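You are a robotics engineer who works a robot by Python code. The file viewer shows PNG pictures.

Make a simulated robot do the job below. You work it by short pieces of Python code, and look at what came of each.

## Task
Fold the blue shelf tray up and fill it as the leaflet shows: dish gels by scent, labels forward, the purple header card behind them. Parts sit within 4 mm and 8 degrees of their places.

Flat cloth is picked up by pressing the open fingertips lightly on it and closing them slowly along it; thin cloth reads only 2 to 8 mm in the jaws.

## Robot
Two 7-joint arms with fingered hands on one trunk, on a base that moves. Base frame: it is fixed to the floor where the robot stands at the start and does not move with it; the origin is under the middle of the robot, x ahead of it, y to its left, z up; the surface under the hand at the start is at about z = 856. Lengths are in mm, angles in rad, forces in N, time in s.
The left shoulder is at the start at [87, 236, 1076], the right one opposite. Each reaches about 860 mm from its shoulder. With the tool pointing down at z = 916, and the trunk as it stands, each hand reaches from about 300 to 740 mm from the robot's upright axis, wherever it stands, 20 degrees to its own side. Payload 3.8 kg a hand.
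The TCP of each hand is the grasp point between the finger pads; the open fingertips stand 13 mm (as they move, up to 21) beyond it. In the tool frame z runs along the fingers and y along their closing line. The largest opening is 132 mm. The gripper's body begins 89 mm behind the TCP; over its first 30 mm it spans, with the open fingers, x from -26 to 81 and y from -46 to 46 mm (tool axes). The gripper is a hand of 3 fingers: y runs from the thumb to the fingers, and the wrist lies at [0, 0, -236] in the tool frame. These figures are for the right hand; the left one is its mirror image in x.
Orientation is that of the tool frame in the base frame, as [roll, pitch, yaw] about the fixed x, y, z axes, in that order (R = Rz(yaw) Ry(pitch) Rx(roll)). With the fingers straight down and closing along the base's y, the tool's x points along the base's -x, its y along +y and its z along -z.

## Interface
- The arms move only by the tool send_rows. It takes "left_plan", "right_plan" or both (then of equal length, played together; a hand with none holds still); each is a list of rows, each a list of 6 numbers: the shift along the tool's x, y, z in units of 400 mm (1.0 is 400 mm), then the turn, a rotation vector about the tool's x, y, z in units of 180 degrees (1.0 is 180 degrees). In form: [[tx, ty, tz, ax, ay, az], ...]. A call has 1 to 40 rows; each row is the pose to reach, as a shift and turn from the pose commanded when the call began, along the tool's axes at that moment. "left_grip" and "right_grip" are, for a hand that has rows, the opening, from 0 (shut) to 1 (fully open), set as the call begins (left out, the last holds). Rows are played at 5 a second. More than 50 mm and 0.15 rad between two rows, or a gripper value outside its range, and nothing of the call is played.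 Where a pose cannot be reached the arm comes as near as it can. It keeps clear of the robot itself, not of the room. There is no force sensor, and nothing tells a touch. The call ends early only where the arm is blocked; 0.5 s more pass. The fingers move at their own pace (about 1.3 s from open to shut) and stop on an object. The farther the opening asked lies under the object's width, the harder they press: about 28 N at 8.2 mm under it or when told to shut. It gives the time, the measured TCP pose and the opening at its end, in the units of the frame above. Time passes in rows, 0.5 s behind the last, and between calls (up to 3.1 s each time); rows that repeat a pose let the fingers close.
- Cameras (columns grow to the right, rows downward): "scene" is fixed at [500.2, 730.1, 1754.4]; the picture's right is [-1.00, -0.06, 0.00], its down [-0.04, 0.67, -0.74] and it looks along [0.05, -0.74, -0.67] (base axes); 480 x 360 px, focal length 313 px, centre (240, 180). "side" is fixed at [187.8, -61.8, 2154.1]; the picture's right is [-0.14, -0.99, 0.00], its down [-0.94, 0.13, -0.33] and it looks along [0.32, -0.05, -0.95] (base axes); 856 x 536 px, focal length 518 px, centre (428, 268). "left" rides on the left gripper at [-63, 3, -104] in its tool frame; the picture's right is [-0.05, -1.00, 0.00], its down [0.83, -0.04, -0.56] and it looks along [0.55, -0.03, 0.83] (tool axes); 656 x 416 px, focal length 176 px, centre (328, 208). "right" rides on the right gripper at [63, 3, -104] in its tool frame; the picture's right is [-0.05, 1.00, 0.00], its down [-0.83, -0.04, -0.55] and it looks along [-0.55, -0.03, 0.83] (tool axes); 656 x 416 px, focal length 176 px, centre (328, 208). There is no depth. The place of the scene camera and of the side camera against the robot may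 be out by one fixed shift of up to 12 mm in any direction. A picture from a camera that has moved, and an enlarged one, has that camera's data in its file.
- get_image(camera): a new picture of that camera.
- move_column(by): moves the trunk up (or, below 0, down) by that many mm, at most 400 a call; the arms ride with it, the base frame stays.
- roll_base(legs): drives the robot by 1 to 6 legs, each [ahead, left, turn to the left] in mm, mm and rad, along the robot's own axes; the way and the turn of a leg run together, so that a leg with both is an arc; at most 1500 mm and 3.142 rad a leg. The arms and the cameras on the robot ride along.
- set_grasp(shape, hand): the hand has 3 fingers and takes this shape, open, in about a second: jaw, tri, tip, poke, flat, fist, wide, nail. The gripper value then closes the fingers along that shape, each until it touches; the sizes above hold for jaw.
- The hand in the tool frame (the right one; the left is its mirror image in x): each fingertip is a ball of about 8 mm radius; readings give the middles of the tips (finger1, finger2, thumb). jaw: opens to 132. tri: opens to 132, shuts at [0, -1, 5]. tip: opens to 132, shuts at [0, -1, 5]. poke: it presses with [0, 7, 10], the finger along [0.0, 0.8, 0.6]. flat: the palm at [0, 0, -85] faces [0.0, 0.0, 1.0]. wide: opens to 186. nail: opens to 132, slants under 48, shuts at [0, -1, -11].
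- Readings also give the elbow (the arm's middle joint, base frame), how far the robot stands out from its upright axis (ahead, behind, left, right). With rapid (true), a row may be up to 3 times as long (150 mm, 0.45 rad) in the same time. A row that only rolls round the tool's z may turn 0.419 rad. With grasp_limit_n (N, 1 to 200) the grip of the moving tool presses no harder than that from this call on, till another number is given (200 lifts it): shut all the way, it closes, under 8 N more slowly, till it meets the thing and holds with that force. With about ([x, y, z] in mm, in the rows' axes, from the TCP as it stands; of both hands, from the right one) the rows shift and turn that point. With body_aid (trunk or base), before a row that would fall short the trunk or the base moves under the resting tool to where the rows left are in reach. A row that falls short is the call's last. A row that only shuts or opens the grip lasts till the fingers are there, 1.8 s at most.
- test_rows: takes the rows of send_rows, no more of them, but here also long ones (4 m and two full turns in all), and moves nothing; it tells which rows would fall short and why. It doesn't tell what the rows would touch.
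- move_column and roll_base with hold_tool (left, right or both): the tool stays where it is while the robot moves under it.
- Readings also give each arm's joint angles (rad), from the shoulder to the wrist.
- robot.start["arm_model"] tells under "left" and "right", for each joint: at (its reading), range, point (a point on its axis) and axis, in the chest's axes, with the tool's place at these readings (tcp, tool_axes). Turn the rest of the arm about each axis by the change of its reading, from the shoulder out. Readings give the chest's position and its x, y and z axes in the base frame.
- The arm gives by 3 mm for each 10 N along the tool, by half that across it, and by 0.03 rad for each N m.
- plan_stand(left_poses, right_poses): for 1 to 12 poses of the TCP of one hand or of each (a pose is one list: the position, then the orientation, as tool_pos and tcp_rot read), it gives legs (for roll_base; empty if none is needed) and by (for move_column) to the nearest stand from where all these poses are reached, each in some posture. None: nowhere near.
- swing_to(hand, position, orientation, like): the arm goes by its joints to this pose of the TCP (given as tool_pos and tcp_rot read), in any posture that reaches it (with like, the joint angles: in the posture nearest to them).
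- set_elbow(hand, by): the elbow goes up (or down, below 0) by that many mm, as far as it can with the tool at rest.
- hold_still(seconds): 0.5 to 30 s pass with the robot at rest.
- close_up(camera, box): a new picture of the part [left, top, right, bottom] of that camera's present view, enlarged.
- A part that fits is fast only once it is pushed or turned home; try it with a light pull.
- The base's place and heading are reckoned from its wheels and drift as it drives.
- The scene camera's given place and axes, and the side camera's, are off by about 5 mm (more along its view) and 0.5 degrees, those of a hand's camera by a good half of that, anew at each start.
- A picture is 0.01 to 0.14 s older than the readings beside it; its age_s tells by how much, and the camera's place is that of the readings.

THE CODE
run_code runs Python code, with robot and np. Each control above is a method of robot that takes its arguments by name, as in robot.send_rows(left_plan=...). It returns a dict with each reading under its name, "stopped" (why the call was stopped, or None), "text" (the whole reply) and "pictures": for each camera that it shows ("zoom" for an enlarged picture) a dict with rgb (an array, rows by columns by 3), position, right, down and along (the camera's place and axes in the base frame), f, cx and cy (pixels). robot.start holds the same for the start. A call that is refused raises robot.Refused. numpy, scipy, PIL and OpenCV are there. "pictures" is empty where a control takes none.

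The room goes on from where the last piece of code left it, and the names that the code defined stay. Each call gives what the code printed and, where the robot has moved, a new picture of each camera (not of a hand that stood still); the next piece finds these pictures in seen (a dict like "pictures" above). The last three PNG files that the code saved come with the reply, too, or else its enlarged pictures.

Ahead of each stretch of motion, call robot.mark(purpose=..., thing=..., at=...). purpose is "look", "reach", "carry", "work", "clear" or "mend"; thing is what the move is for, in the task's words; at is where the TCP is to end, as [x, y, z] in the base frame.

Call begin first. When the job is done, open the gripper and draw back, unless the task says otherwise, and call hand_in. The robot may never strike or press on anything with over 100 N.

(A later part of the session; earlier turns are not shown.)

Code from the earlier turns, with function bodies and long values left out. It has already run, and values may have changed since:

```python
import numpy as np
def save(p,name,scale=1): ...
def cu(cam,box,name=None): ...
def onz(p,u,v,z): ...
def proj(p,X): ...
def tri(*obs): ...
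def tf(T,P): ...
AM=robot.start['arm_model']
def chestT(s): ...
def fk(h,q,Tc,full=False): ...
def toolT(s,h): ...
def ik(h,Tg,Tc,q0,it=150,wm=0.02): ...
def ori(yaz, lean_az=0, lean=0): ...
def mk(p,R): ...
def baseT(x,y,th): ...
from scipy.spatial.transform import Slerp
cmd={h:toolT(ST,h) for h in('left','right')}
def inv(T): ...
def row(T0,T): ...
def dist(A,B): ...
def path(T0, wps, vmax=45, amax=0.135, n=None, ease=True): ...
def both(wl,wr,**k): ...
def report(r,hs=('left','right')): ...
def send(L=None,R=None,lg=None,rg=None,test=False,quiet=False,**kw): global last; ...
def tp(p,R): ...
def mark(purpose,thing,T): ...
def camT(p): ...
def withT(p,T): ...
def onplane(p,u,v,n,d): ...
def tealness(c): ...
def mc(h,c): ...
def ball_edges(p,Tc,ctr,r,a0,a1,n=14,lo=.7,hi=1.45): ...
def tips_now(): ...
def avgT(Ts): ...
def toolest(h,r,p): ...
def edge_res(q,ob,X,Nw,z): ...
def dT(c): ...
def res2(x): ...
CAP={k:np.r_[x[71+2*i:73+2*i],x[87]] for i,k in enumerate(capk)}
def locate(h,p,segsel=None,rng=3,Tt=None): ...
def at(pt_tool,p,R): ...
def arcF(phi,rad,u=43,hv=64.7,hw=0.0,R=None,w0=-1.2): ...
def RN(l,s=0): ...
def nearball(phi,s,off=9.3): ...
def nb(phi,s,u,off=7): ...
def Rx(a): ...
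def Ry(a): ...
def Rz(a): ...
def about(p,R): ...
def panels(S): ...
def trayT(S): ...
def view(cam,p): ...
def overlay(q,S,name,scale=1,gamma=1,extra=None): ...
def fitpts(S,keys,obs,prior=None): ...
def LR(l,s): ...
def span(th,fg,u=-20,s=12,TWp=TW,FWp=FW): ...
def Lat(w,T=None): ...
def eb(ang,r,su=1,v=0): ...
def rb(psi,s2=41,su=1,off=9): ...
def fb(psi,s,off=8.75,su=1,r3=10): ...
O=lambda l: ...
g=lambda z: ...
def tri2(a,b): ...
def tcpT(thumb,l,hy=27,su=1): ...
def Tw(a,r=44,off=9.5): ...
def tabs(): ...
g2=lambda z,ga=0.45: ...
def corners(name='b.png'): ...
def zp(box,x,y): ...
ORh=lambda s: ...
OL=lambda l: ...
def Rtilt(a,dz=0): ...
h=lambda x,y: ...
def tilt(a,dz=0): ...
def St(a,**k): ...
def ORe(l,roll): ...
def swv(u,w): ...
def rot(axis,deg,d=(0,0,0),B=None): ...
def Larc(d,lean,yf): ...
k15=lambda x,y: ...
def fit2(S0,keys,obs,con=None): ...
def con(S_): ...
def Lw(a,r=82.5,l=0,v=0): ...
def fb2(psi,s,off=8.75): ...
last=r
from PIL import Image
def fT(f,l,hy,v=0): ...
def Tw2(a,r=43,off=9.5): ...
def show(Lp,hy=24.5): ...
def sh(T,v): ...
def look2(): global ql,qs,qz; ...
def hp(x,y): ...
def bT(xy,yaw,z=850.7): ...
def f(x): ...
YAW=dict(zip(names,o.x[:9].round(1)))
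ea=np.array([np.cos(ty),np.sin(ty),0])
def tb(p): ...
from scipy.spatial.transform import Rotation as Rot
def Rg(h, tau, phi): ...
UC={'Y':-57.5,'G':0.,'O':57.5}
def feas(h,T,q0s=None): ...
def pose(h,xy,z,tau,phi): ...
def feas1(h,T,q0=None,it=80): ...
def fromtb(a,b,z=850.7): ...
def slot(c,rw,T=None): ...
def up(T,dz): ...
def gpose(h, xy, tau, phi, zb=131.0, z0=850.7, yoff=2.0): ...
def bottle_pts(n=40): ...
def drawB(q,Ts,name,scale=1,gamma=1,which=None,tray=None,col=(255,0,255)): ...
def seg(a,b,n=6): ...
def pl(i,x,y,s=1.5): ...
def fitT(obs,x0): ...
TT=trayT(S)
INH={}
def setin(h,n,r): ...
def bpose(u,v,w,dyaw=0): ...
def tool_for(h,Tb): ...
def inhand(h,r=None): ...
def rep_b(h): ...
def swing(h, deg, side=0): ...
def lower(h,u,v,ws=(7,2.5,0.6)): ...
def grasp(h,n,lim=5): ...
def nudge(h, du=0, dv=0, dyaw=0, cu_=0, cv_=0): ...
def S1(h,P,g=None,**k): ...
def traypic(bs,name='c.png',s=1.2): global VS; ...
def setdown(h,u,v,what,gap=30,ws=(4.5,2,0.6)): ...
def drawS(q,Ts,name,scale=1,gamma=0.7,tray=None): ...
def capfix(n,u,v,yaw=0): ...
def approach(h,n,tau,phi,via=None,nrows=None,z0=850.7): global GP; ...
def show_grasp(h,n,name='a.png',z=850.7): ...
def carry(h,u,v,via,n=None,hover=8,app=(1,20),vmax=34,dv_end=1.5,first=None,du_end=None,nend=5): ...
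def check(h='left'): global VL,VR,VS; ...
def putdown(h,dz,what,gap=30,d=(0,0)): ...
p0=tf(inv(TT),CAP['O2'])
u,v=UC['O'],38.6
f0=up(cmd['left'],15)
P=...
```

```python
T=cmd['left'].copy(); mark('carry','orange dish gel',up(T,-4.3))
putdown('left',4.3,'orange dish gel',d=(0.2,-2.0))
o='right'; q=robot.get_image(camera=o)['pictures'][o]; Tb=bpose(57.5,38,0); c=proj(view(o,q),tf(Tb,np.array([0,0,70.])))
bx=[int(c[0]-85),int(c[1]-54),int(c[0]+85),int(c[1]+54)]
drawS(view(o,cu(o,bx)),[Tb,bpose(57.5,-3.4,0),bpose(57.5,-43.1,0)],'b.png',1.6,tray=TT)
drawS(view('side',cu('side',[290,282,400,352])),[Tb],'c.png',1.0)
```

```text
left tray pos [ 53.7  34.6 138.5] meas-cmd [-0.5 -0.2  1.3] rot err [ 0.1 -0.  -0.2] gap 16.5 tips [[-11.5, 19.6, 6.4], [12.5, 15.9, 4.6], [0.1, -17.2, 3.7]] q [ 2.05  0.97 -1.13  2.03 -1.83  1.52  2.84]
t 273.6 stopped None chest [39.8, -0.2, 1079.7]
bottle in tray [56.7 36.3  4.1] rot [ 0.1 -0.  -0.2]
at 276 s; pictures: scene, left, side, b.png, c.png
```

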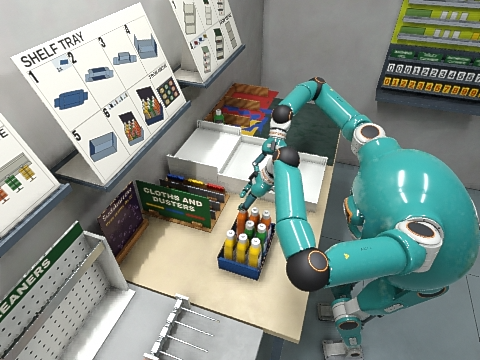

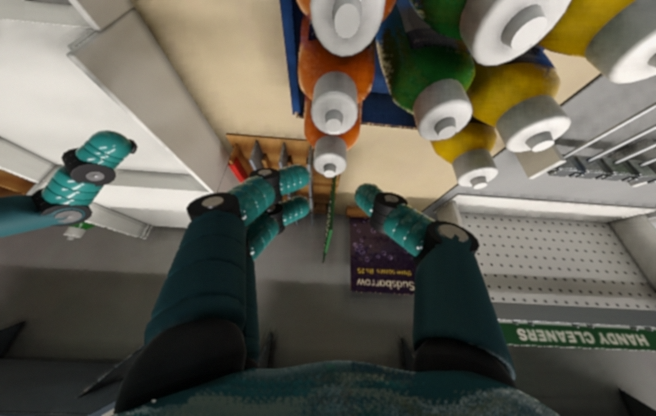

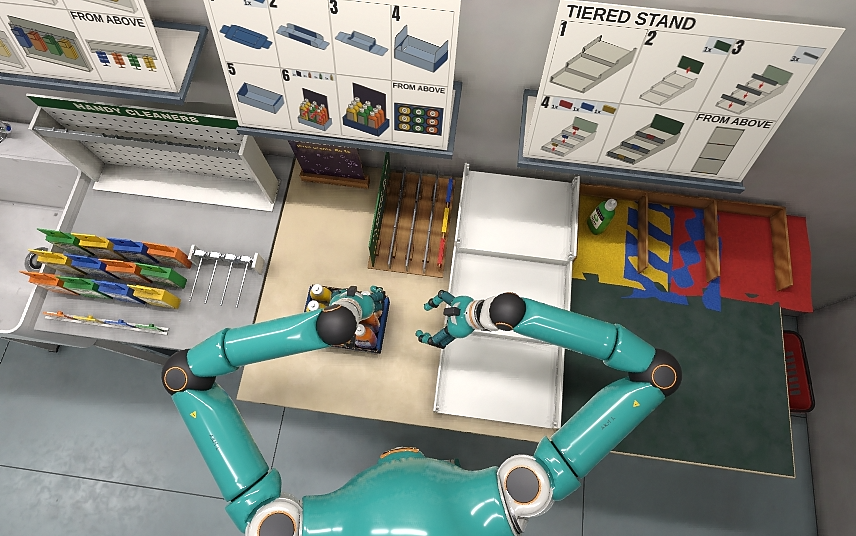

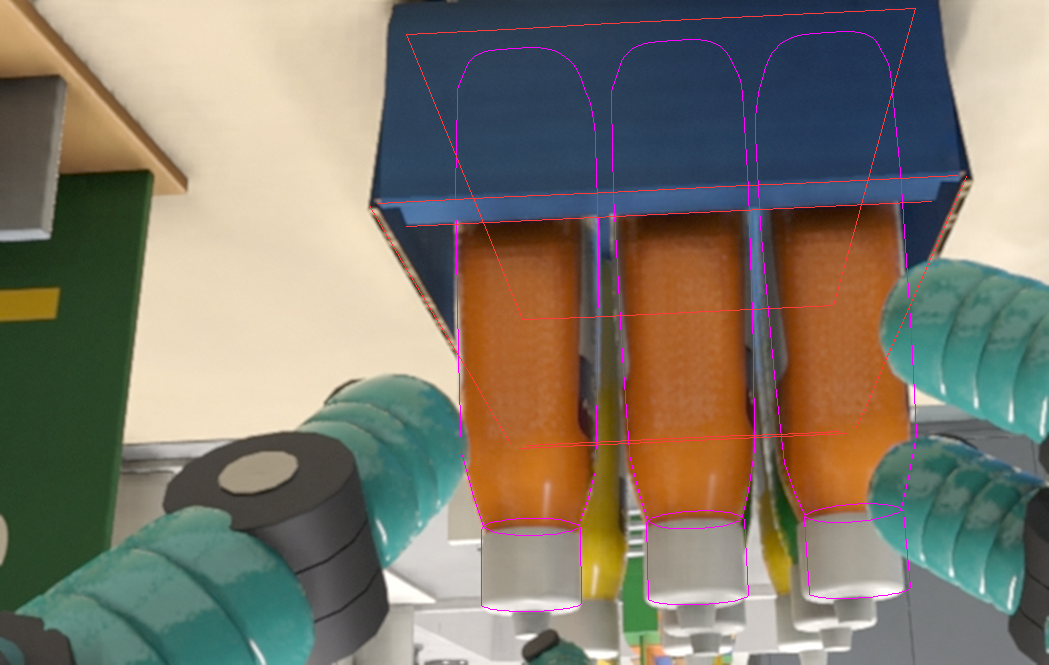

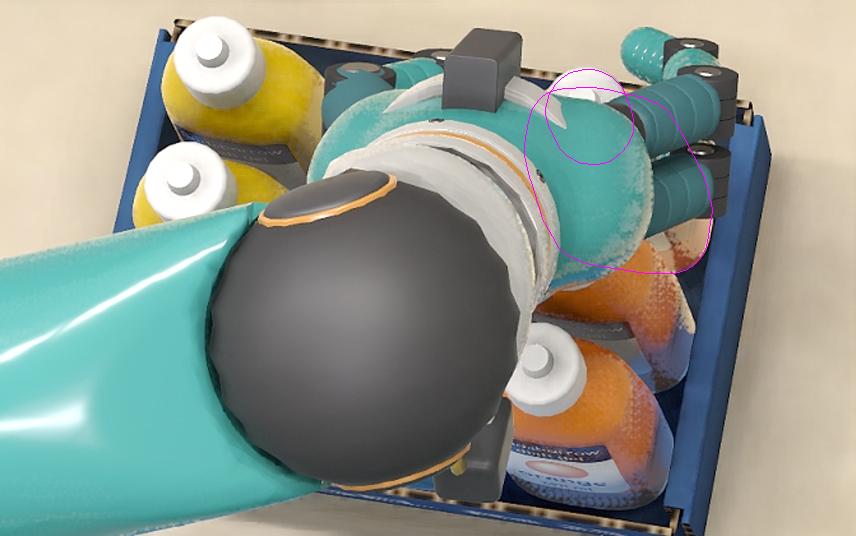

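```python
q1=cu('side',[540,130,700,290]); save(q1,'a.png') if False else None
q2=cu('scene',[150,50,310,170])
```

```text
at 276 s; pictures: 1312_zoom.png, 1313_zoom.png
```

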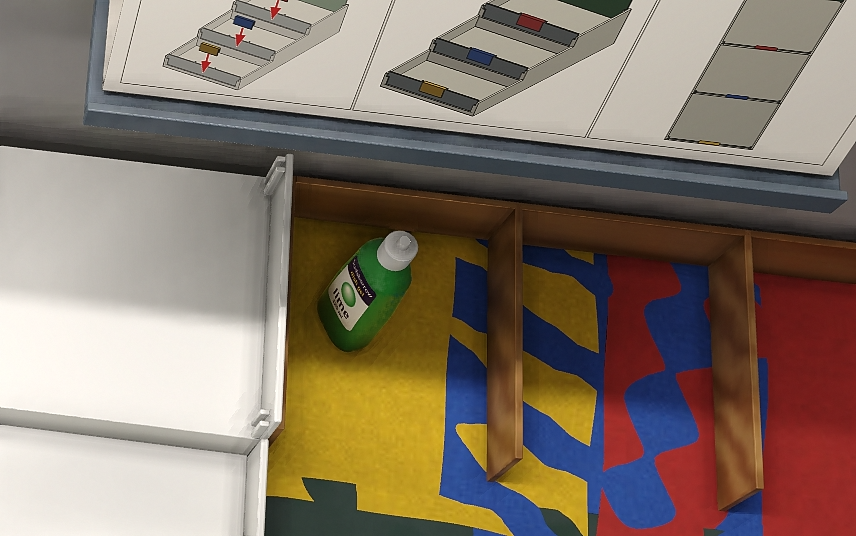

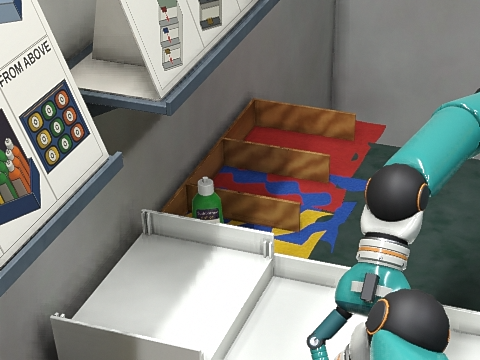

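```python
V1=view('side',q1);V2=view('scene',q2)
for n,a,b in [('stand back top',(290,155),(146,210)),('stand front top',(284,422),(273,238)),('shelf corner top',(86,110),(167,101)),('shelf corner bot',(86,124),(168,115)),('div front top',(519,459),(299,203)),('div2 front top',(759,489),(330,155)),('nozzle',(404,241),(206,178))]:
    X,e=tri((V1,*a),(V2,*b)); print(n,X.round(1),tb(X),np.round(e,1))
print(tb(CAP['G3']), YAW['G3'])
print(tb(cmd['right'][:3,3]), last['right_joint angles'], AM['right']['range'])
print(last['text'])
```

```text
stand back top [ 769.  -534.7  973. ] [ 887.7 -298.9  973. ] [3. 3.]
stand front top [ 565.1 -484.6  959.1] [ 677.9 -307.7  959.1] [1.1 1.1]
shelf corner top [ 678.3 -310.2 1257.6] [ 737.9 -108.7 1257.6] [1.8 1.8]
shelf corner bot [ 679.3 -313.7 1238.4] [ 739.8 -111.7 1238.4] [1.5 1.5]
div front top [ 528.8 -672.1  908.4] [ 695.3 -497.9  908.4] [0.9 0.9]
div2 front top [ 478.4 -842.6  909.7] [ 694.4 -675.7  909.7] [0.2 0.2]
nozzle [ 677.3 -590.4  999.2] [ 815.1 -378.   999.2] [1. 1.]
[ 815.4 -377.7  999.1] -76.4
[ 457.    32.  1000.7] [1.861, 1.546, -1.096, 2.213, 1.986, -0.899, -1.77] [[-1.15192, 2.96706], [-0.40143, 2.56563], [-2.56563, 2.56563], [0.03491, 2.51327], [-2.86234, 2.86234], [-2.00713, 2.00713], [-3.00197, 3.00197]]
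time_s: 275.6
left_tool_pos: [527.5, 37.3, 1023.0]
left_tcp_rot: [3.12, -0.532, -0.248]
left_finger_gap: 28.5
left_shape: wide
left_fingertips: [[-12.3, 22.9, 5.4], [12.0, 23.3, 5.2], [0.1, -23.9, 5.1]]
left_joint angles: [2.1, 0.972, -1.091, 1.988, -1.758, 1.567, 2.808]
left_elbow: [374.2, 360.1, 1162.6]
right_tool_pos: [448.4, -95.0, 1000.0]
right_tcp_rot: [3.141, 0.731, -1.856]
right_finger_gap: 48.3
right_shape: wide
right_fingertips: [[12.2, 32.4, 5.1], [-12.0, 31.3, 5.7], [0.8, -33.4, 4.1]]
right_joint angles: [1.861, 1.546, -1.096, 2.213, 1.986, -0.899, -1.77]
right_elbow: [248.8, -506.0, 1154.0]
left joints allow a turn about the tool's z of: [5.76, -0.175]
trunk travel left (down, up): [-379.0, 102.0]
robot x, y, heading: [-1.0, 2.0, -0.0]
stands out: [550.0, 280.0, 426.0, 571.0]
chest position: [39.9, -0.3, 1079.6]
chest axes: [[0.8972, 0.0, -0.4416], [0.0, 1.0, 0.0], [0.4416, 0.0, 0.8972]]
at 276 s; pictures: none, as the robot has not moved
```

```python
ql=robot.get_image(camera='left')['pictures']['left']; VL=view('left',ql)
im=np.asarray(ql['rgb']).astype(float); im=(255*(im/255)**0.6).astype(np.uint8)
Image.fromarray(im[200:416,0:330]).resize((1320,864),Image.LANCZOS).save('a.png')
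Tc=chestT(last)
for tau in (35,38,42):
  for phi in (104,110,116,122):
    T=gpose('right',CAP['G3'],tau,phi,zb=132.3)
    f=feas1('right',T,it=150)
    if f is None: print(tau,phi,None); continue
    _,pts,_=fk('right',f[0],Tc,True)
    print(tau,phi,f[0].round(2),round(f[1],2),'wrist',tb(tf(T,np.array([0,0,-236.]))),'elbow',tb(pts[3]),'cam',tb(tf(T,np.array([81,0,-89.]))))
```

```text
35 104 [ 2.06  1.15 -1.55  0.66  1.23 -1.47 -0.28] 0.54 wrist [ 744.3 -259.5 1180. ] elbow [ 449.7 -301.9 1151.3] cam [ 753.3 -275.  1013.1]
35 110 [ 2.04  1.23 -1.52  0.8   1.22 -1.44 -0.32] 0.57 wrist [ 732.3 -267.6 1180. ] elbow [ 440.3 -325.8 1152.7] cam [ 742.9 -282.  1013.1]
35 116 [ 2.01  1.3  -1.46  0.89  1.21 -1.41 -0.38] 0.6 wrist [ 721.2 -276.8 1180. ] elbow [ 431.5 -345.1 1151.5] cam [ 733.3 -290.1 1013.1]
35 122 [ 1.97  1.35 -1.4   0.97  1.21 -1.37 -0.46] 0.63 wrist [ 711.2 -287.2 1180. ] elbow [ 423.2 -361.4 1148.9] cam [ 724.6 -299.2 1013.1]
38 104 [ 2.06  1.18 -1.57  0.75  1.19 -1.47 -0.21] 0.54 wrist [ 739.2 -250.7 1172.5] elbow [ 446.8 -309.9 1151.6] cam [ 752.6 -273.8 1006.8]
38 110 [ 2.03  1.26 -1.52  0.88  1.17 -1.43 -0.26] 0.57 wrist [ 726.3 -259.4 1172.5] elbow [ 437.2 -333.1 1151.9] cam [ 742.1 -280.9 1006.8]
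38 116 [ 2.    1.32 -1.46  0.97  1.15 -1.4  -0.32] 0.61 wrist [ 714.4 -269.3 1172.5] elbow [ 428.  -352.4 1149.9] cam [ 732.4 -289.1 1006.8]
38 122 [ 1.95  1.37 -1.39  1.04  1.15 -1.36 -0.4 ] 0.65 wrist [ 703.7 -280.5 1172.5] elbow [ 419.1 -368.9 1146.7] cam [ 723.6 -298.3 1006.8]
42 104 [ 2.05  1.2  -1.58  0.84  1.12 -1.47 -0.13] 0.54 wrist [ 732.7 -239.6 1161.7] elbow [ 444.1 -317.3 1150.9] cam [ 751.9 -272.6  998.3]
42 110 [ 2.02  1.28 -1.52  0.96  1.09 -1.43 -0.18] 0.57 wrist [ 718.7 -249.  1161.7] elbow [ 434.2 -340.3 1150.3] cam [ 741.3 -279.8  998.3]
42 116 [ 1.98  1.34 -1.45  1.06  1.07 -1.4  -0.24] 0.61 wrist [ 705.8 -259.8 1161.7] elbow [ 424.4 -360.  1147.3] cam [ 731.4 -288.1  998.3]
42 122 [ 1.92  1.4  -1.37  1.13  1.06 -1.35 -0.32] 0.65 wrist [ 694.1 -271.9 1161.7] elbow [ 414.7 -377.  1143.3] cam [ 722.5 -297.4  998.3]
at 276 s; pictures: a.png
```

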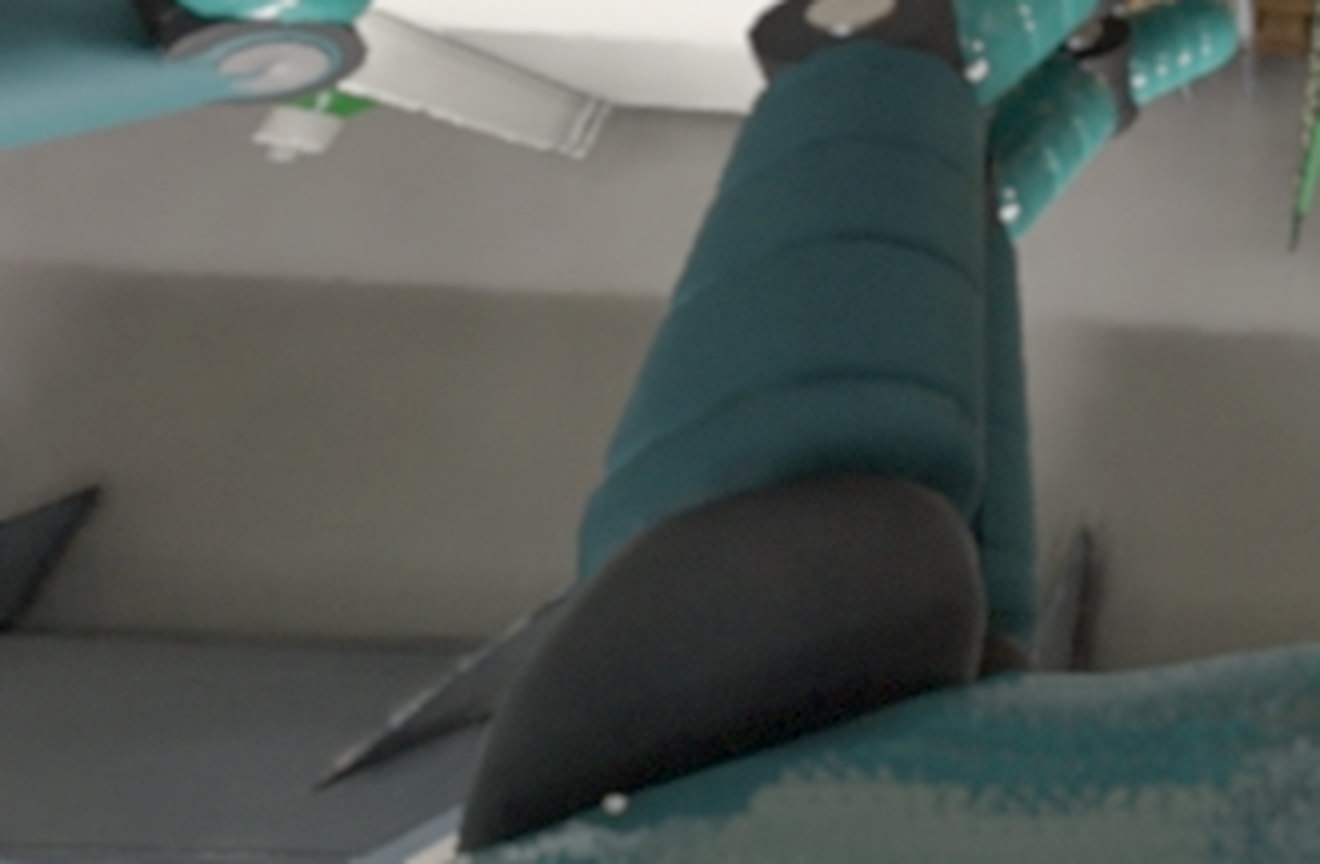

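```python
for n,(x,y),kind in [('L bracket front tip',(315,790),'z'),('R bracket low',(100,487),'w'),('shelf1 bracket low',(1085,530),'w'),('shelf underside back',(200,635),'w'),('shelf front',(100,852),'z')]:
    u,v=x/4,200+y/4
    X=onz(VL,u,v,1239) if kind=='z' else onplane(VL,u,v,ea,912)
    print(n,tb(X))
```

```text
L bracket front tip [ 782.6 -169.3 1239. ]
R bracket low [ 912.  -477.8 1170.2]
shelf1 bracket low [ 912.    77.7 1171. ]
shelf underside back [ 912.  -380.1 1233.5]
shelf front [ 743.7 -191.4 1239. ]
at 276 s; pictures: none, as the robot has not moved
```

```python
print(tf(inv(TT),cmd['right'][:3,3]), tf(inv(TT),cmd['left'][:3,3]))
print((inv(TT)@cmd['right'])[:3,:3].round(2)); print((inv(TT)@cmd['left'])[:3,:3].round(2))
```

```text
[205.81  -1.6  150.  ] [ 54.22  34.85 173.16]
[[ 0.74  0.01 -0.67]
 [ 0.01 -1.   -0.01]
 [-0.67  0.   -0.74]]
[[-0.04  1.   -0.  ]
 [ 0.86  0.04  0.51]
 [ 0.51  0.02 -0.86]]
at 276 s; pictures: none, as the robot has not moved
```

```python
tau,phi=37,115
GP=gpose('right',CAP['G3'],tau,phi,zb=132.6)
d=np.array([np.cos(np.radians(phi)),np.sin(np.radians(phi)),0])
pre=up(GP,10); pre[:3,3]+=d*48
R0=cmd['right']
def slerpR(Ra,Rb,s): return Slerp([0,1],Rot.from_matrix([Ra,Rb]))(s).as_matrix()
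w1=mk(fromtb(520,-110,1035),slerpR(R0[:3,:3],GP[:3,:3],0.4))
w2=mk(fromtb(670,-255,1025),slerpR(R0[:3,:3],GP[:3,:3],0.85))
PR=path(R0,[w1,w2,pre],vmax=42)
print(len(PR))
q=np.array(last['right_joint angles'])
for T in PR:
    f=feas1('right',T,q0=q); q=f[0] if f else q
    print(tb(T[:3,3]),'wrist',tb(tf(T,np.array([0,0,-236.]))),'cam',tb(tf(T,np.array([81,0,-89.]))),None if f is None else (f[0].round(2),round(f[1],2)))
LG=mk(tf(TT,np.array([-205,25,155.])),Rg('left',40,85))
wl=mk(tf(TT,np.array([-40,35,205.])),slerpR(cmd['left'][:3,:3],LG[:3,:3],0.35))
PL=path(cmd['left'],[up(cmd['left'],18),wl,LG],n=len(PR)); print(len(PL))
q=np.array(last['left_joint angles'])
for T in PL:
    f=feas1('left',T,q0=q); q=f[0] if f else q
    print(tf(inv(TT),T[:3,3]).round(0),'cam',tf(inv(TT),tf(T,np.array([-81,0,-89.]))).round(0),None if f is None else (f[0].round(2),round(f[1],2)))
send(PL,PR,test=True)
```

```text
20
[ 460.3   21.1 1004.8] wrist [ 449.4 -136.2 1180.4] cam [ 451.6  -98.3 1016.9] (array([ 1.71,  1.56, -0.9 ,  2.24,  1.92, -0.95, -1.66]), np.float64(0.27))
[ 467.1    1.5 1011.9] wrist [ 436.6 -152.6 1187.9] cam [ 442.8 -115.7 1024.3] (array([ 1.54,  1.59, -0.67,  2.28,  1.85, -1.01, -1.5 ]), np.float64(0.23))
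[ 474.8  -17.9 1018.4] wrist [ 425.2 -166.4 1195. ] cam [ 435.3 -130.9 1031.3] (array([ 1.34,  1.57, -0.4 ,  2.31,  1.77, -1.12, -1.34]), np.float64(0.21))
[ 483.3  -37.3 1024.1] wrist [ 415.6 -177.6 1201.4] cam [ 429.3 -144.  1037.5] (array([ 1.21,  1.54, -0.21,  2.32,  1.7 , -1.23, -1.2 ]), np.float64(0.19))
[ 492.4  -56.6 1028.9] wrist [ 407.8 -186.5 1206.9] cam [ 424.9 -155.3 1042.8] (array([ 1.15,  1.57, -0.13,  2.34,  1.66, -1.26, -1.09]), np.float64(0.17))
[ 502.1  -75.9 1032.4] wrist [ 402.1 -193.1 1211.2] cam [ 422.2 -164.8 1047. ] (array([ 1.11,  1.64, -0.09,  2.35,  1.63, -1.26, -0.97]), np.float64(0.16))
[ 512.1  -95.2 1034.5] wrist [ 398.6 -197.9 1214.1] cam [ 421.3 -172.7 1049.8] (array([ 1.06,  1.7 , -0.06,  2.35,  1.6 , -1.26, -0.86]), np.float64(0.16))
[ 522.5 -114.6 1035. ] wrist [ 397.6 -201.  1215.5] cam [ 422.4 -179.4 1051. ] (array([ 1.03,  1.76, -0.05,  2.35,  1.57, -1.26, -0.75]), np.float64(0.16))
[ 534.7 -132.8 1034.8] wrist [ 400.4 -201.7 1216.2] cam [ 426.9 -183.8 1051.5] (array([ 1.04,  1.78, -0.08,  2.34,  1.52, -1.31, -0.64]), np.float64(0.17))
[ 549.  -149.9 1034.2] wrist [ 407.9 -200.2 1216.6] cam [ 435.6 -186.2 1051.7] (array([ 1.13,  1.77, -0.17,  2.32,  1.47, -1.38, -0.54]), np.float64(0.19))
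[ 565.2 -166.4 1033.4] wrist [ 419.8 -197.2 1216.7] cam [ 448.1 -187.4 1051.6] (array([ 1.29,  1.77, -0.36,  2.3 ,  1.42, -1.42, -0.44]), np.float64(0.22))
[ 583.3 -182.7 1032.3] wrist [ 436.2 -193.7 1216.5] cam [ 464.6 -188.  1051.1] (array([ 1.52,  1.77, -0.63,  2.25,  1.37, -1.46, -0.35]), np.float64(0.26))
[ 603.1 -199.2 1030.8] wrist [ 456.9 -190.4 1215.9] cam [ 484.8 -188.8 1050.4] (array([ 1.78,  1.76, -0.94,  2.2 ,  1.32, -1.49, -0.26]), np.float64(0.32))
[ 624.2 -216.5 1029.2] wrist [ 481.6 -188.2 1215. ] cam [ 508.5 -190.5 1049.4] (array([ 2.02,  1.73, -1.23,  2.12,  1.29, -1.51, -0.19]), np.float64(0.4))
[ 646.7 -235.  1027.2] wrist [ 510.1 -187.7 1213.8] cam [ 535.5 -193.9 1048. ] (array([ 2.16,  1.69, -1.42,  2.01,  1.26, -1.53, -0.13]), np.float64(0.48))
[ 670.3 -255.2 1025. ] wrist [ 542.2 -190.  1212.2] cam [ 565.6 -199.8 1046.3] (array([ 2.22,  1.64, -1.53,  1.89,  1.25, -1.54, -0.08]), np.float64(0.47))
[ 697.4 -277.8 1020.1] wrist [ 577.8 -199.3 1207.8] cam [ 599.2 -211.7 1041.8] (array([ 2.22,  1.59, -1.58,  1.74,  1.24, -1.54, -0.07]), np.float64(0.47))
[ 729.4 -302.6 1011.7] wrist [ 619.5 -211.7 1199.8] cam [ 638.8 -226.5 1033.7] (array([ 2.19,  1.52, -1.6 ,  1.55,  1.23, -1.52, -0.09]), np.float64(0.49))
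[ 764.3 -328.8 1001.5] wrist [ 665.5 -226.6 1189.9] cam [ 682.3 -243.6 1023.8] (array([ 2.15,  1.43, -1.61,  1.31,  1.22, -1.49, -0.13]), np.float64(0.52))
[ 780.5 -340.8  996.9] wrist [ 686.9 -234.  1185.4] cam [ 702.6 -251.9 1019.2] (array([ 2.12,  1.37, -1.6 ,  1.18,  1.22, -1.47, -0.16]), np.float64(0.53))
20
[ 54.  35. 189.] cam [ 58. -80. 225.] (array([ 2.03,  0.92, -0.94,  1.96, -1.79,  1.7 ,  2.77]), np.float64(0.23))
[ 51.  35. 195.] cam [ 47. -80. 230.] (array([ 2.06,  0.97, -0.97,  1.96, -1.74,  1.62,  2.7 ]), np.float64(0.3))
[ 41.  35. 199.] cam [ 28. -80. 232.] (array([ 2.12,  1.06, -1.06,  1.97, -1.67,  1.49,  2.6 ]), np.float64(0.4))
[ 25.  35. 201.] cam [  3. -79. 234.] (array([ 2.18,  1.16, -1.17,  1.98, -1.59,  1.36,  2.47]), np.float64(0.53))
[  6.  35. 203.] cam [-24. -77. 235.] (array([ 2.18,  1.24, -1.2 ,  1.97, -1.52,  1.28,  2.32]), np.float64(0.55))
[-13.  35. 204.] cam [-53. -74. 235.] (array([ 2.15,  1.3 , -1.19,  1.95, -1.47,  1.24,  2.16]), np.float64(0.57))
[-31.  35. 205.] cam [-79. -71. 234.] (array([ 2.11,  1.35, -1.17,  1.92, -1.4 ,  1.22,  2.  ]), np.float64(0.6))
[-46.  35. 205.] cam [-102.  -68.  233.] (array([ 2.08,  1.38, -1.15,  1.88, -1.34,  1.2 ,  1.84]), np.float64(0.63))
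[-61.  34. 204.] cam [-124.  -64.  231.] (array([ 2.04,  1.41, -1.13,  1.84, -1.27,  1.19,  1.68]), np.float64(0.67))
[-75.  34. 203.] cam [-146.  -60.  229.] (array([ 2.01,  1.43, -1.11,  1.79, -1.21,  1.19,  1.52]), np.float64(0.72))
[-89.  33. 201.] cam [-167.  -55.  225.] (array([ 1.98,  1.45, -1.11,  1.74, -1.14,  1.2 ,  1.36]), np.float64(0.77))
[-103.   33.  198.] cam [-188.  -50.  221.] (array([ 1.96,  1.46, -1.12,  1.68, -1.07,  1.22,  1.2 ]), np.float64(0.78))
[-117.   32.  194.] cam [-208.  -44.  217.] (array([ 1.95,  1.46, -1.13,  1.62, -1.  ,  1.25,  1.05]), np.float64(0.76))
[-131.   31.  190.] cam [-227.  -38.  212.] (array([ 1.95,  1.46, -1.16,  1.54, -0.94,  1.28,  0.9 ]), np.float64(0.72))
[-145.   30.  185.] cam [-246.  -31.  206.] (array([ 1.96,  1.45, -1.21,  1.47, -0.87,  1.32,  0.74]), np.float64(0.68))
[-158.   29.  180.] cam [-264.  -24.  199.] (array([ 1.98,  1.44, -1.27,  1.39, -0.81,  1.37,  0.59]), np.float64(0.64))
[-172.   28.  173.] cam [-282.  -17.  192.] (array([ 2.02,  1.42, -1.35,  1.3 , -0.75,  1.42,  0.44]), np.float64(0.59))
[-186.   27.  166.] cam [-299.  -10.  184.] (array([ 2.05,  1.4 , -1.45,  1.2 , -0.69,  1.47,  0.29]), np.float64(0.54))
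[-199.   26.  159.] cam [-315.   -3.  175.] (array([ 2.09,  1.36, -1.56,  1.1 , -0.62,  1.52,  0.14]), np.float64(0.48))
[-205.   25.  155.] cam [-322.    1.  171.] (array([ 2.11,  1.34, -1.61,  1.04, -0.58,  1.55,  0.06]), np.float64(0.46))
every row is in reach
left fingertips at the last pose, as now bent (base frame): [[570.0, 296.0, 993.0], [568.0, 278.0, 1009.0], [616.0, 283.0, 1001.0]]
right fingertips at the last pose, as now bent (base frame): [[681.0, -526.0, 987.0], [689.0, -543.0, 1002.0], [626.0, -562.0, 995.0]]
at 276 s; pictures: scene, side
```

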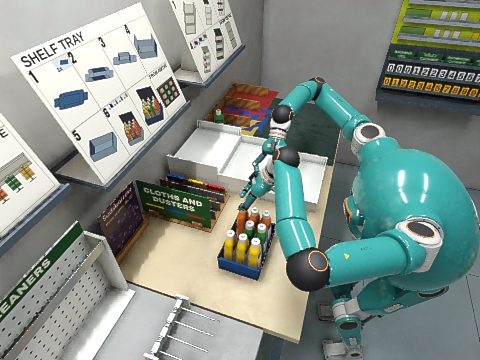

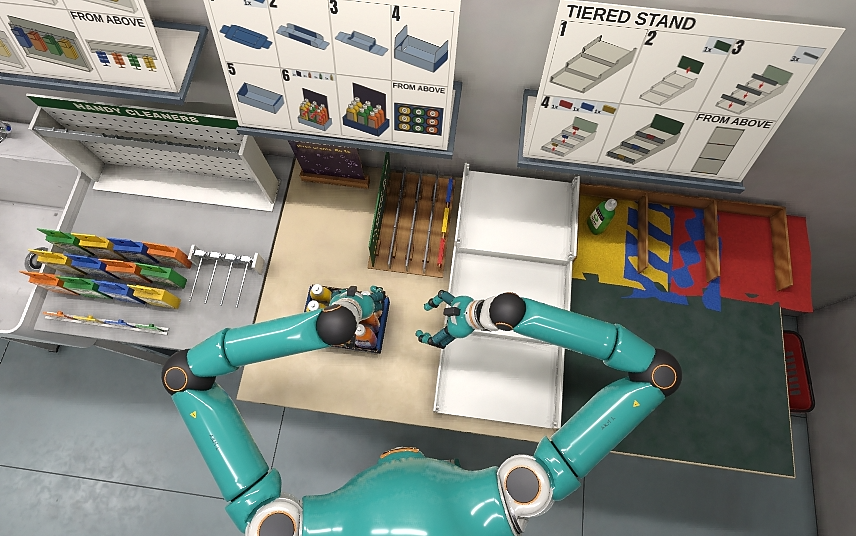

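```python
w1=mk(fromtb(590,-70,1030),slerpR(R0[:3,:3],GP[:3,:3],0.38))
w2=mk(fromtb(715,-245,1020),slerpR(R0[:3,:3],GP[:3,:3],0.82))
PR=path(R0,[w1,w2,pre],vmax=42)
PL=path(cmd['left'],[up(cmd['left'],18),wl,LG],n=len(PR))
q=np.array(last['right_joint angles'])
for T in PR:
    f=feas1('right',T,q0=q); q=f[0] if f else q
    print(tb(T[:3,3]),'wrist',tb(tf(T,np.array([0,0,-236.]))),None if f is None else (f[0].round(2),round(f[1],2)))
mark('reach','lime dish gel',pre)
r=send(PL,PR,rg=38/186)
q=view('right',cu('right',[228,60,428,230])); drawB(q,[bT(CAP['G3'],YAW['G3'])],'a.png',1.3,which=(1,7,8,9,10))
drawB(view('side',cu('side',[560,175,660,250])),[bT(CAP['G3'],YAW['G3'])],'b.png',1.0,which=(1,7,8,9,10))
```

```text
[ 468.6   25.5 1004.4] wrist [ 457.5 -131.8 1180. ] (array([ 1.72,  1.54, -0.92,  2.21,  1.92, -0.96, -1.67]), np.float64(0.3))
[ 489.4   12.9 1010.9] wrist [ 458.4 -141.2 1186.9] (array([ 1.65,  1.55, -0.81,  2.2 ,  1.84, -1.  , -1.53]), np.float64(0.31))
[ 509.8   -0.7 1016.8] wrist [ 459.4 -148.9 1193.4] (array([ 1.61,  1.56, -0.75,  2.19,  1.77, -1.04, -1.4 ]), np.float64(0.32))
[ 529.7  -15.3 1021.8] wrist [ 461.  -155.  1199.1] (array([ 1.59,  1.57, -0.71,  2.18,  1.7 , -1.08, -1.27]), np.float64(0.33))
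[ 548.9  -30.8 1025.8] wrist [ 463.1 -159.8 1203.9] (array([ 1.59,  1.58, -0.7 ,  2.17,  1.63, -1.11, -1.15]), np.float64(0.34))
[ 567.4  -47.3 1028.6] wrist [ 466.2 -163.3 1207.5] (array([ 1.6 ,  1.6 , -0.72,  2.16,  1.57, -1.15, -1.03]), np.float64(0.35))
[ 585.1  -64.8 1029.9] wrist [ 470.3 -165.8 1209.7] (array([ 1.63,  1.61, -0.75,  2.14,  1.51, -1.18, -0.92]), np.float64(0.37))
[ 601.7  -83.2 1029.9] wrist [ 475.5 -167.6 1210.6] (array([ 1.68,  1.62, -0.81,  2.13,  1.45, -1.22, -0.81]), np.float64(0.39))
[ 617.5 -102.6 1029.5] wrist [ 482.2 -169.1 1211.1] (array([ 1.73,  1.63, -0.89,  2.1 ,  1.4 , -1.25, -0.7 ]), np.float64(0.41))
[ 632.7 -123.1 1028.7] wrist [ 490.9 -170.4 1211.3] (array([ 1.8 ,  1.64, -0.98,  2.08,  1.36, -1.29, -0.6 ]), np.float64(0.44))
[ 647.7 -144.5 1027.7] wrist [ 501.8 -172.1 1211.1] (array([ 1.88,  1.64, -1.08,  2.04,  1.32, -1.33, -0.5 ]), np.float64(0.48))
[ 662.7 -166.9 1026.3] wrist [ 515.5 -174.3 1210.7] (array([ 1.95,  1.63, -1.18,  1.99,  1.29, -1.36, -0.42]), np.float64(0.52))
[ 678.  -190.2 1024.6] wrist [ 532.3 -177.5 1209.9] (array([ 2.02,  1.62, -1.28,  1.93,  1.26, -1.4 , -0.34]), np.float64(0.59))
[ 694.1 -214.4 1022.7] wrist [ 552.6 -182.  1208.7] (array([ 2.08,  1.6 , -1.37,  1.85,  1.24, -1.43, -0.28]), np.float64(0.58))
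[ 711.2 -239.6 1020.5] wrist [ 576.4 -188.1 1207.2] (array([ 2.12,  1.57, -1.45,  1.75,  1.23, -1.45, -0.22]), np.float64(0.55))
[ 729.8 -266.4 1016.8] wrist [ 604.2 -196.9 1204.1] (array([ 2.15,  1.53, -1.51,  1.62,  1.22, -1.47, -0.18]), np.float64(0.54))
[ 749.8 -295.6 1009.7] wrist [ 635.8 -209.7 1197.6] (array([ 2.15,  1.48, -1.56,  1.47,  1.22, -1.48, -0.15]), np.float64(0.53))
[ 770.8 -326.6 1000.9] wrist [ 670.5 -225.8 1189.3] (array([ 2.13,  1.41, -1.59,  1.28,  1.22, -1.48, -0.15]), np.float64(0.53))
[ 780.5 -340.8  996.9] wrist [ 686.9 -234.  1185.4] (array([ 2.12,  1.37, -1.6 ,  1.18,  1.22, -1.47, -0.16]), np.float64(0.53))
left tray pos [-204.8   25.7  155.1] meas-cmd [0.2 0.7 0.1] rot err [ 0.2 -0.3 -0. ] gap 28.5 tips [[-12.3, 22.9, 5.4], [12.0, 23.3, 5.2], [0.1, -23.9, 5.1]] q [ 1.7   1.24 -0.78  1.03 -1.03  1.76  0.26]
right tray pos [573.7 326.  148.1] meas-cmd [-1.3 -0.1  1.9] rot err [-0.   0.  -0.1] gap 38.2 tips [[11.3, 27.1, 5.7], [-11.8, 27.4, 5.2], [0.0, -28.1, 4.3]] q [ 1.96  1.36 -1.32  1.18  1.09 -1.57 -0.19]
t 279.9 stopped None chest [40.0, -0.1, 1079.2]
at 280 s; pictures: scene, right, left, side, a.png, b.png
```

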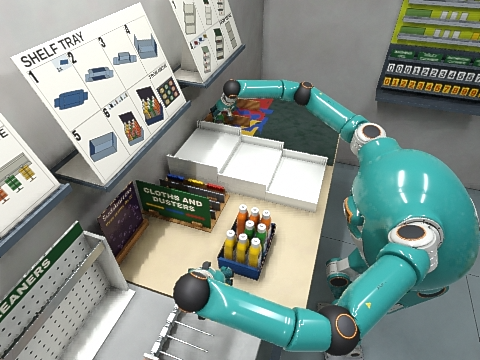

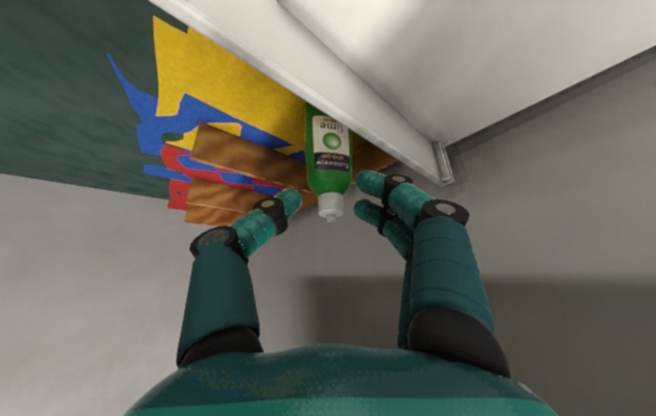

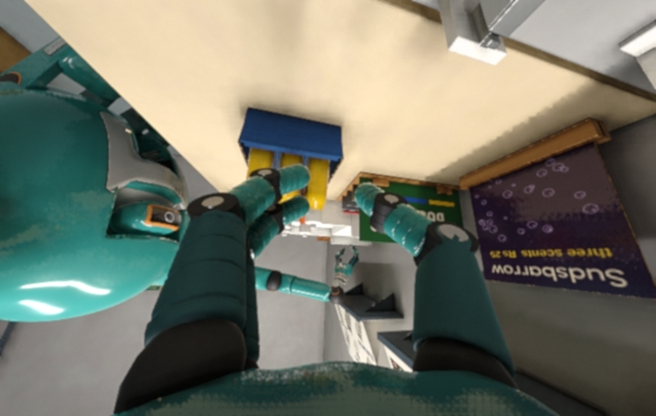

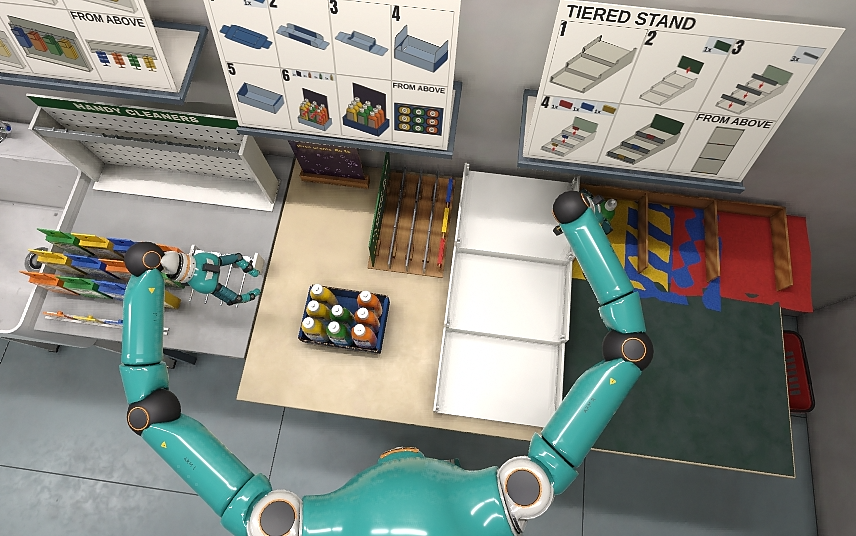

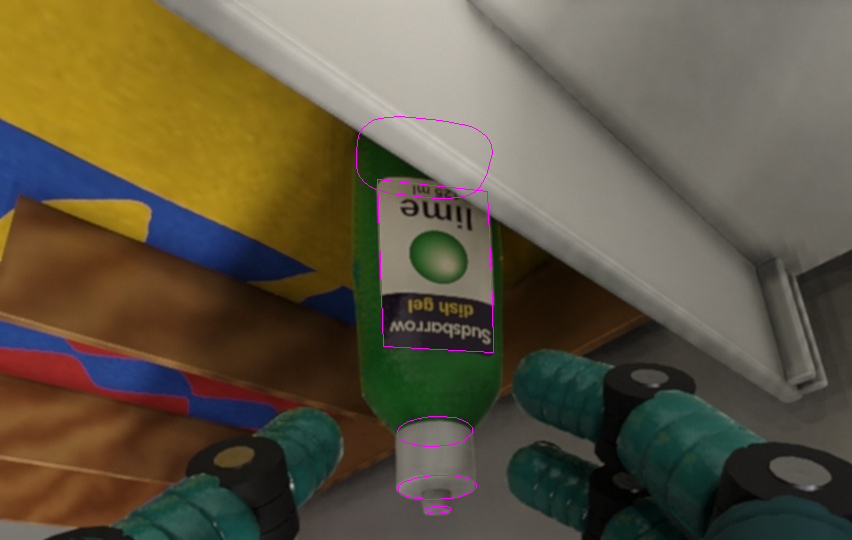

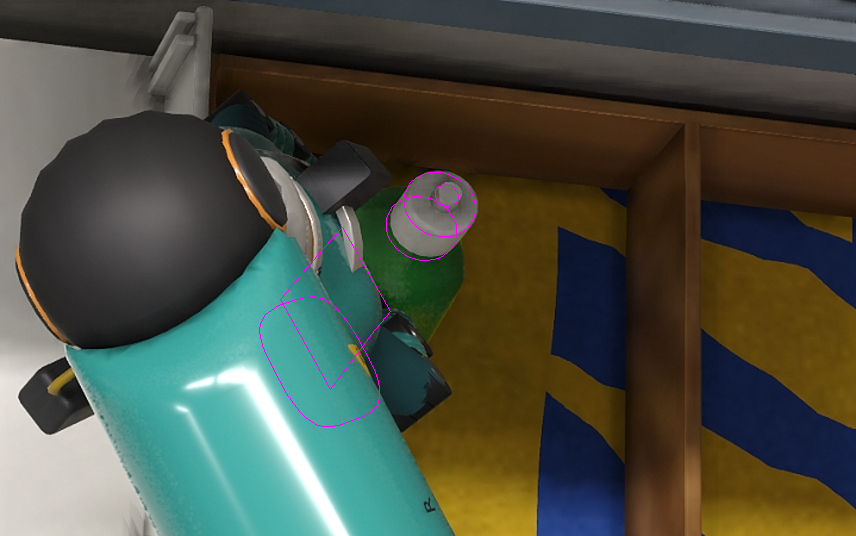

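```python
G2=GP.copy(); G2[:3,3]+=np.array([0.3,0,-0.8])
mid=up(G2,4); mid[:3,3]+=d*22
mid2=up(G2,1); mid2[:3,3]+=d*6
mark('reach','lime dish gel',G2)
r=send(None,[mid,mid2,G2])
print((toolT(r,'right')[:3,3]-GP[:3,3]).round(1))
q=show_grasp('right','G3')
```

```text
right tray pos [612.5 357.6 136. ] meas-cmd [ 1.8 -0.8  0.6] rot err [ 0.1 -0.  -0. ] gap 38.2 tips [[11.3, 27.1, 5.7], [-11.8, 27.4, 5.2], [0.0, -28.1, 4.3]] q [ 1.93  1.3  -1.31  0.93  1.08 -1.45 -0.35]
t 280.9 stopped None chest [40.1, -0.3, 1079.2]
[-1.  -1.5 -0.2]
at 281 s; pictures: scene, right, side, a.png
```

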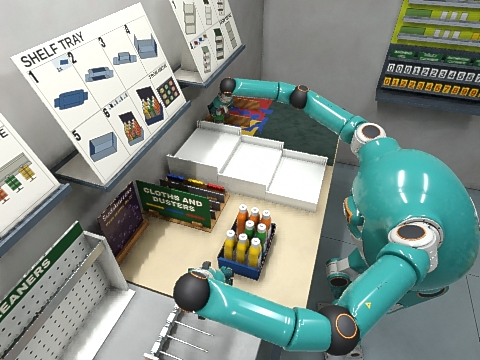

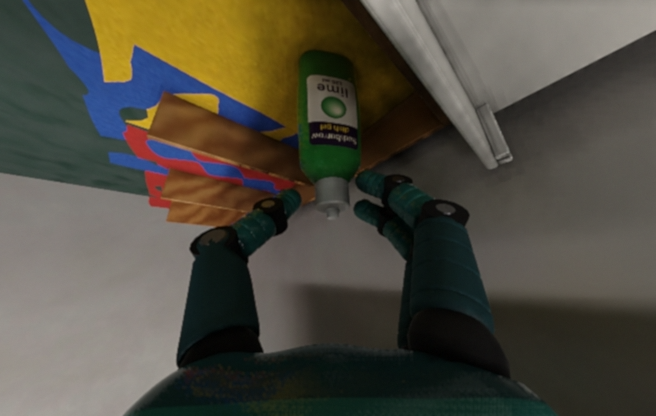

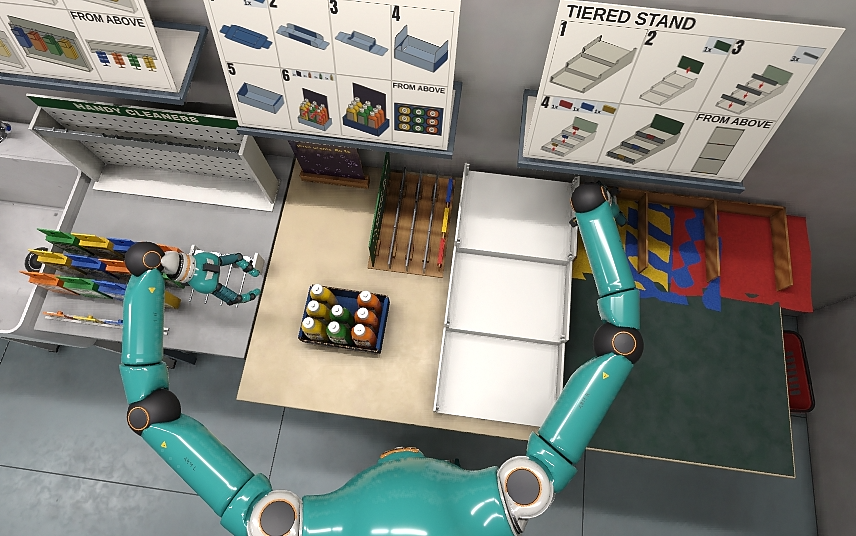

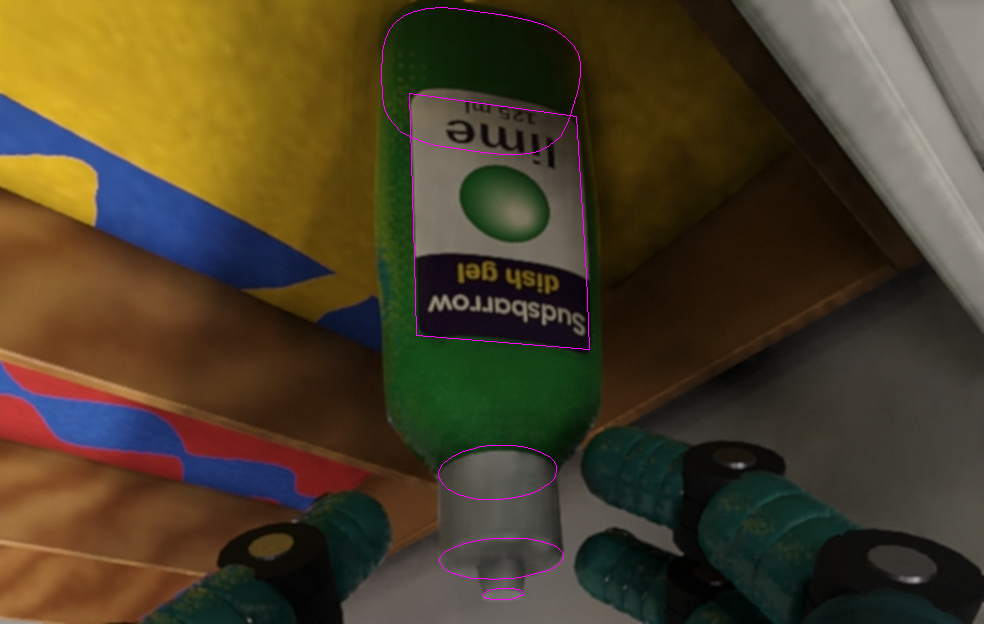

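```python
r=grasp('right','G3',5)
q=show_grasp('right','G3')
INH0=INH['right'].copy()
T0=cmd['right']
def tool_b(a,b,lift,yaw): return tool_for('right',bT(fromtb(a,b,0),yaw,850.7+lift))
wa=tool_b(808,-380,12,-76.4); wb=tool_b(740,-385,22,-74); wc=tool_b(640,-385,75,-66); wd=tool_b(570,-310,140,-54); we=tool_b(540,-60,165,-34)
swing('right',5)
wf=tool_for('right',bpose(55,62,172)); wg=tool_for('right',bpose(5,56,150)); wh=tool_for('right',bpose(0,54,112))
PR=path(T0,[up(T0,7),wa,wb,wc,wd,we,wf,wg,wh],vmax=34)
qq=np.array(last['right_joint angles']); print(len(PR))
for T in PR:
    f=feas1('right',T,q0=qq); qq=f[0] if f else qq
    print('foot',tb((T@INH['right'])[:3,3]),'wrist',tb(tf(T,np.array([0,0,-236.]))),None if f is None else (f[0].round(2),round(f[1],2)))
send(None,PR[:40],test=True)
```

```text
right tray pos [612.5 357.5 136.1] meas-cmd [ 1.9 -0.9  0.7] rot err [ 0.2 -0.1 -0.1] gap 19.2 tips [[12.0, 19.0, 5.2], [-11.6, 18.6, 4.9], [0.0, -17.5, 3.9]] q [ 1.93  1.3  -1.31  0.94  1.08 -1.45 -0.35]
t 282.2 stopped None chest [40.1, -0.3, 1079.2]
28
foot [ 815.  -388.7  863.4] wrist [ 709.5 -274.  1187. ] (array([ 2.02,  1.34, -1.46,  0.99,  1.17, -1.44, -0.32]), np.float64(0.57))
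foot [ 782.6 -392.7  868.6] wrist [ 674.8 -280.1 1192.2] (array([ 2.07,  1.48, -1.52,  1.22,  1.2 , -1.46, -0.24]), np.float64(0.55))
foot [ 748.8 -393.2  873. ] wrist [ 638.7 -282.9 1196.6] (array([ 2.1 ,  1.59, -1.54,  1.42,  1.2 , -1.49, -0.18]), np.float64(0.52))
foot [ 716.6 -395.   884.1] wrist [ 602.1 -289.3 1207.7] (array([ 2.12,  1.7 , -1.52,  1.59,  1.21, -1.52, -0.17]), np.float64(0.49))
foot [ 684.9 -396.4  900.9] wrist [ 566.  -295.5 1224.5] (array([ 2.12,  1.8 , -1.46,  1.72,  1.23, -1.57, -0.19]), np.float64(0.44))
foot [ 657.5 -394.4  919.4] wrist [ 534.6 -298.6 1243. ] (array([ 2.1 ,  1.88, -1.36,  1.82,  1.26, -1.62, -0.23]), np.float64(0.39))
foot [ 635.8 -385.4  937.8] wrist [ 508.1 -296.1 1261.4] (array([ 2.02,  1.92, -1.2 ,  1.9 ,  1.3 , -1.66, -0.26]), np.float64(0.35))
foot [ 613.  -366.9  959.5] wrist [ 480.3 -285.2 1283.2] (array([ 1.83,  1.95, -0.92,  1.96,  1.37, -1.72, -0.28]), np.float64(0.29))
foot [ 592.8 -342.1  979.4] wrist [ 455.6 -268.2 1303.1] (array([ 1.72,  1.93, -0.7 ,  2.  ,  1.43, -1.79, -0.28]), np.float64(0.21))
foot [ 580.1 -314.5  991.3] wrist [ 438.7 -248.7 1315. ] (array([ 2.34,  1.9 , -1.27,  2.07,  1.44, -1.84, -0.26]), np.float64(0.17))
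foot [ 573.2 -285.2  996.9] wrist [ 429.  -226.1 1320.5] (array([ 2.52,  1.85, -1.42,  2.09,  1.47, -1.85, -0.22]), np.float64(0.16))
foot [ 568.  -253.3 1001.5] wrist [ 421.2 -201.  1325.1] (array([ 2.59,  1.79, -1.47,  2.11,  1.51, -1.85, -0.17]), np.float64(0.16))
foot [ 563.9 -219.4 1005.3] wrist [ 414.8 -174.  1328.9] (array([ 2.63,  1.71, -1.49,  2.12,  1.54, -1.84, -0.13]), np.float64(0.17))
foot [ 560.8 -184.3 1008.5] wrist [ 409.7 -145.8 1332.1] (array([ 2.65,  1.63, -1.5 ,  2.11,  1.57, -1.83, -0.08]), np.float64(0.18))
foot [ 558.1 -148.4 1011.1] wrist [ 405.4 -117.1 1334.7] (array([ 2.66,  1.55, -1.5 ,  2.1 ,  1.59, -1.81, -0.05]), np.float64(0.2))
foot [ 555.5 -112.6 1013.3] wrist [ 401.5  -88.4 1336.9] (array([ 2.66,  1.46, -1.49,  2.07,  1.61, -1.79, -0.02]), np.float64(0.22))
foot [ 552.8  -77.4 1015.3] wrist [ 397.8  -60.4 1338.9] (array([ 2.66,  1.37, -1.48,  2.04,  1.62, -1.77,  0.  ]), np.float64(0.24))
foot [ 548.8  -43.2 1017.1] wrist [ 395.4  -32.9 1341.8] (array([ 2.66,  1.28, -1.47,  1.99,  1.63, -1.75,  0.01]), np.float64(0.25))
foot [ 544.6   -9.  1018.9] wrist [ 394.8   -4.8 1345.4] (array([ 2.65,  1.19, -1.46,  1.93,  1.64, -1.74,  0.01]), np.float64(0.27))
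foot [ 540.7   25.5 1020.7] wrist [ 394.8   23.6 1348.9] (array([ 2.65,  1.1 , -1.45,  1.86,  1.64, -1.72, -0.01]), np.float64(0.28))
foot [ 537.    59.9 1022.2] wrist [ 395.3   52.2 1352.2] (array([ 2.64,  1.01, -1.44,  1.78,  1.64, -1.71, -0.03]), np.float64(0.3))
foot [ 533.4   94.  1023.6] wrist [ 396.2   80.7 1355.3] (array([ 2.64,  0.92, -1.43,  1.69,  1.64, -1.7 , -0.06]), np.float64(0.31))
foot [ 529.6  127.6 1024.6] wrist [ 397.1  108.8 1357.9] (array([ 2.63,  0.83, -1.42,  1.6 ,  1.63, -1.69, -0.1 ]), np.float64(0.32))
foot [ 525.4  160.4 1025.2] wrist [ 397.8  136.4 1360.1] (array([ 2.63,  0.74, -1.4 ,  1.49,  1.63, -1.67, -0.15]), np.float64(0.33))
foot [ 521.2  193.5 1024.1] wrist [ 397.1  166.  1360. ] (array([ 2.62,  0.65, -1.39,  1.38,  1.62, -1.67, -0.19]), np.float64(0.34))
foot [ 517.7  227.4 1009.4] wrist [ 393.6  199.9 1345.3] (array([ 2.61,  0.54, -1.4 ,  1.29,  1.59, -1.65, -0.18]), np.float64(0.36))
foot [515.5 236.3 983.1] wrist [ 391.5  208.8 1319.1] (array([ 2.58,  0.52, -1.41,  1.32,  1.56, -1.62, -0.13]), np.float64(0.39))
foot [514.9 237.2 965.3] wrist [ 390.8  209.7 1301.3] (array([ 2.55,  0.53, -1.42,  1.36,  1.55, -1.6 , -0.1 ]), np.float64(0.41))
every row is in reach
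right fingertips at the last pose, as now bent (base frame): [[553.0, 100.0, 1092.0], [573.0, 98.0, 1104.0], [559.0, 62.0, 1099.0]]
at 282 s; pictures: scene, right, side, a.png
```

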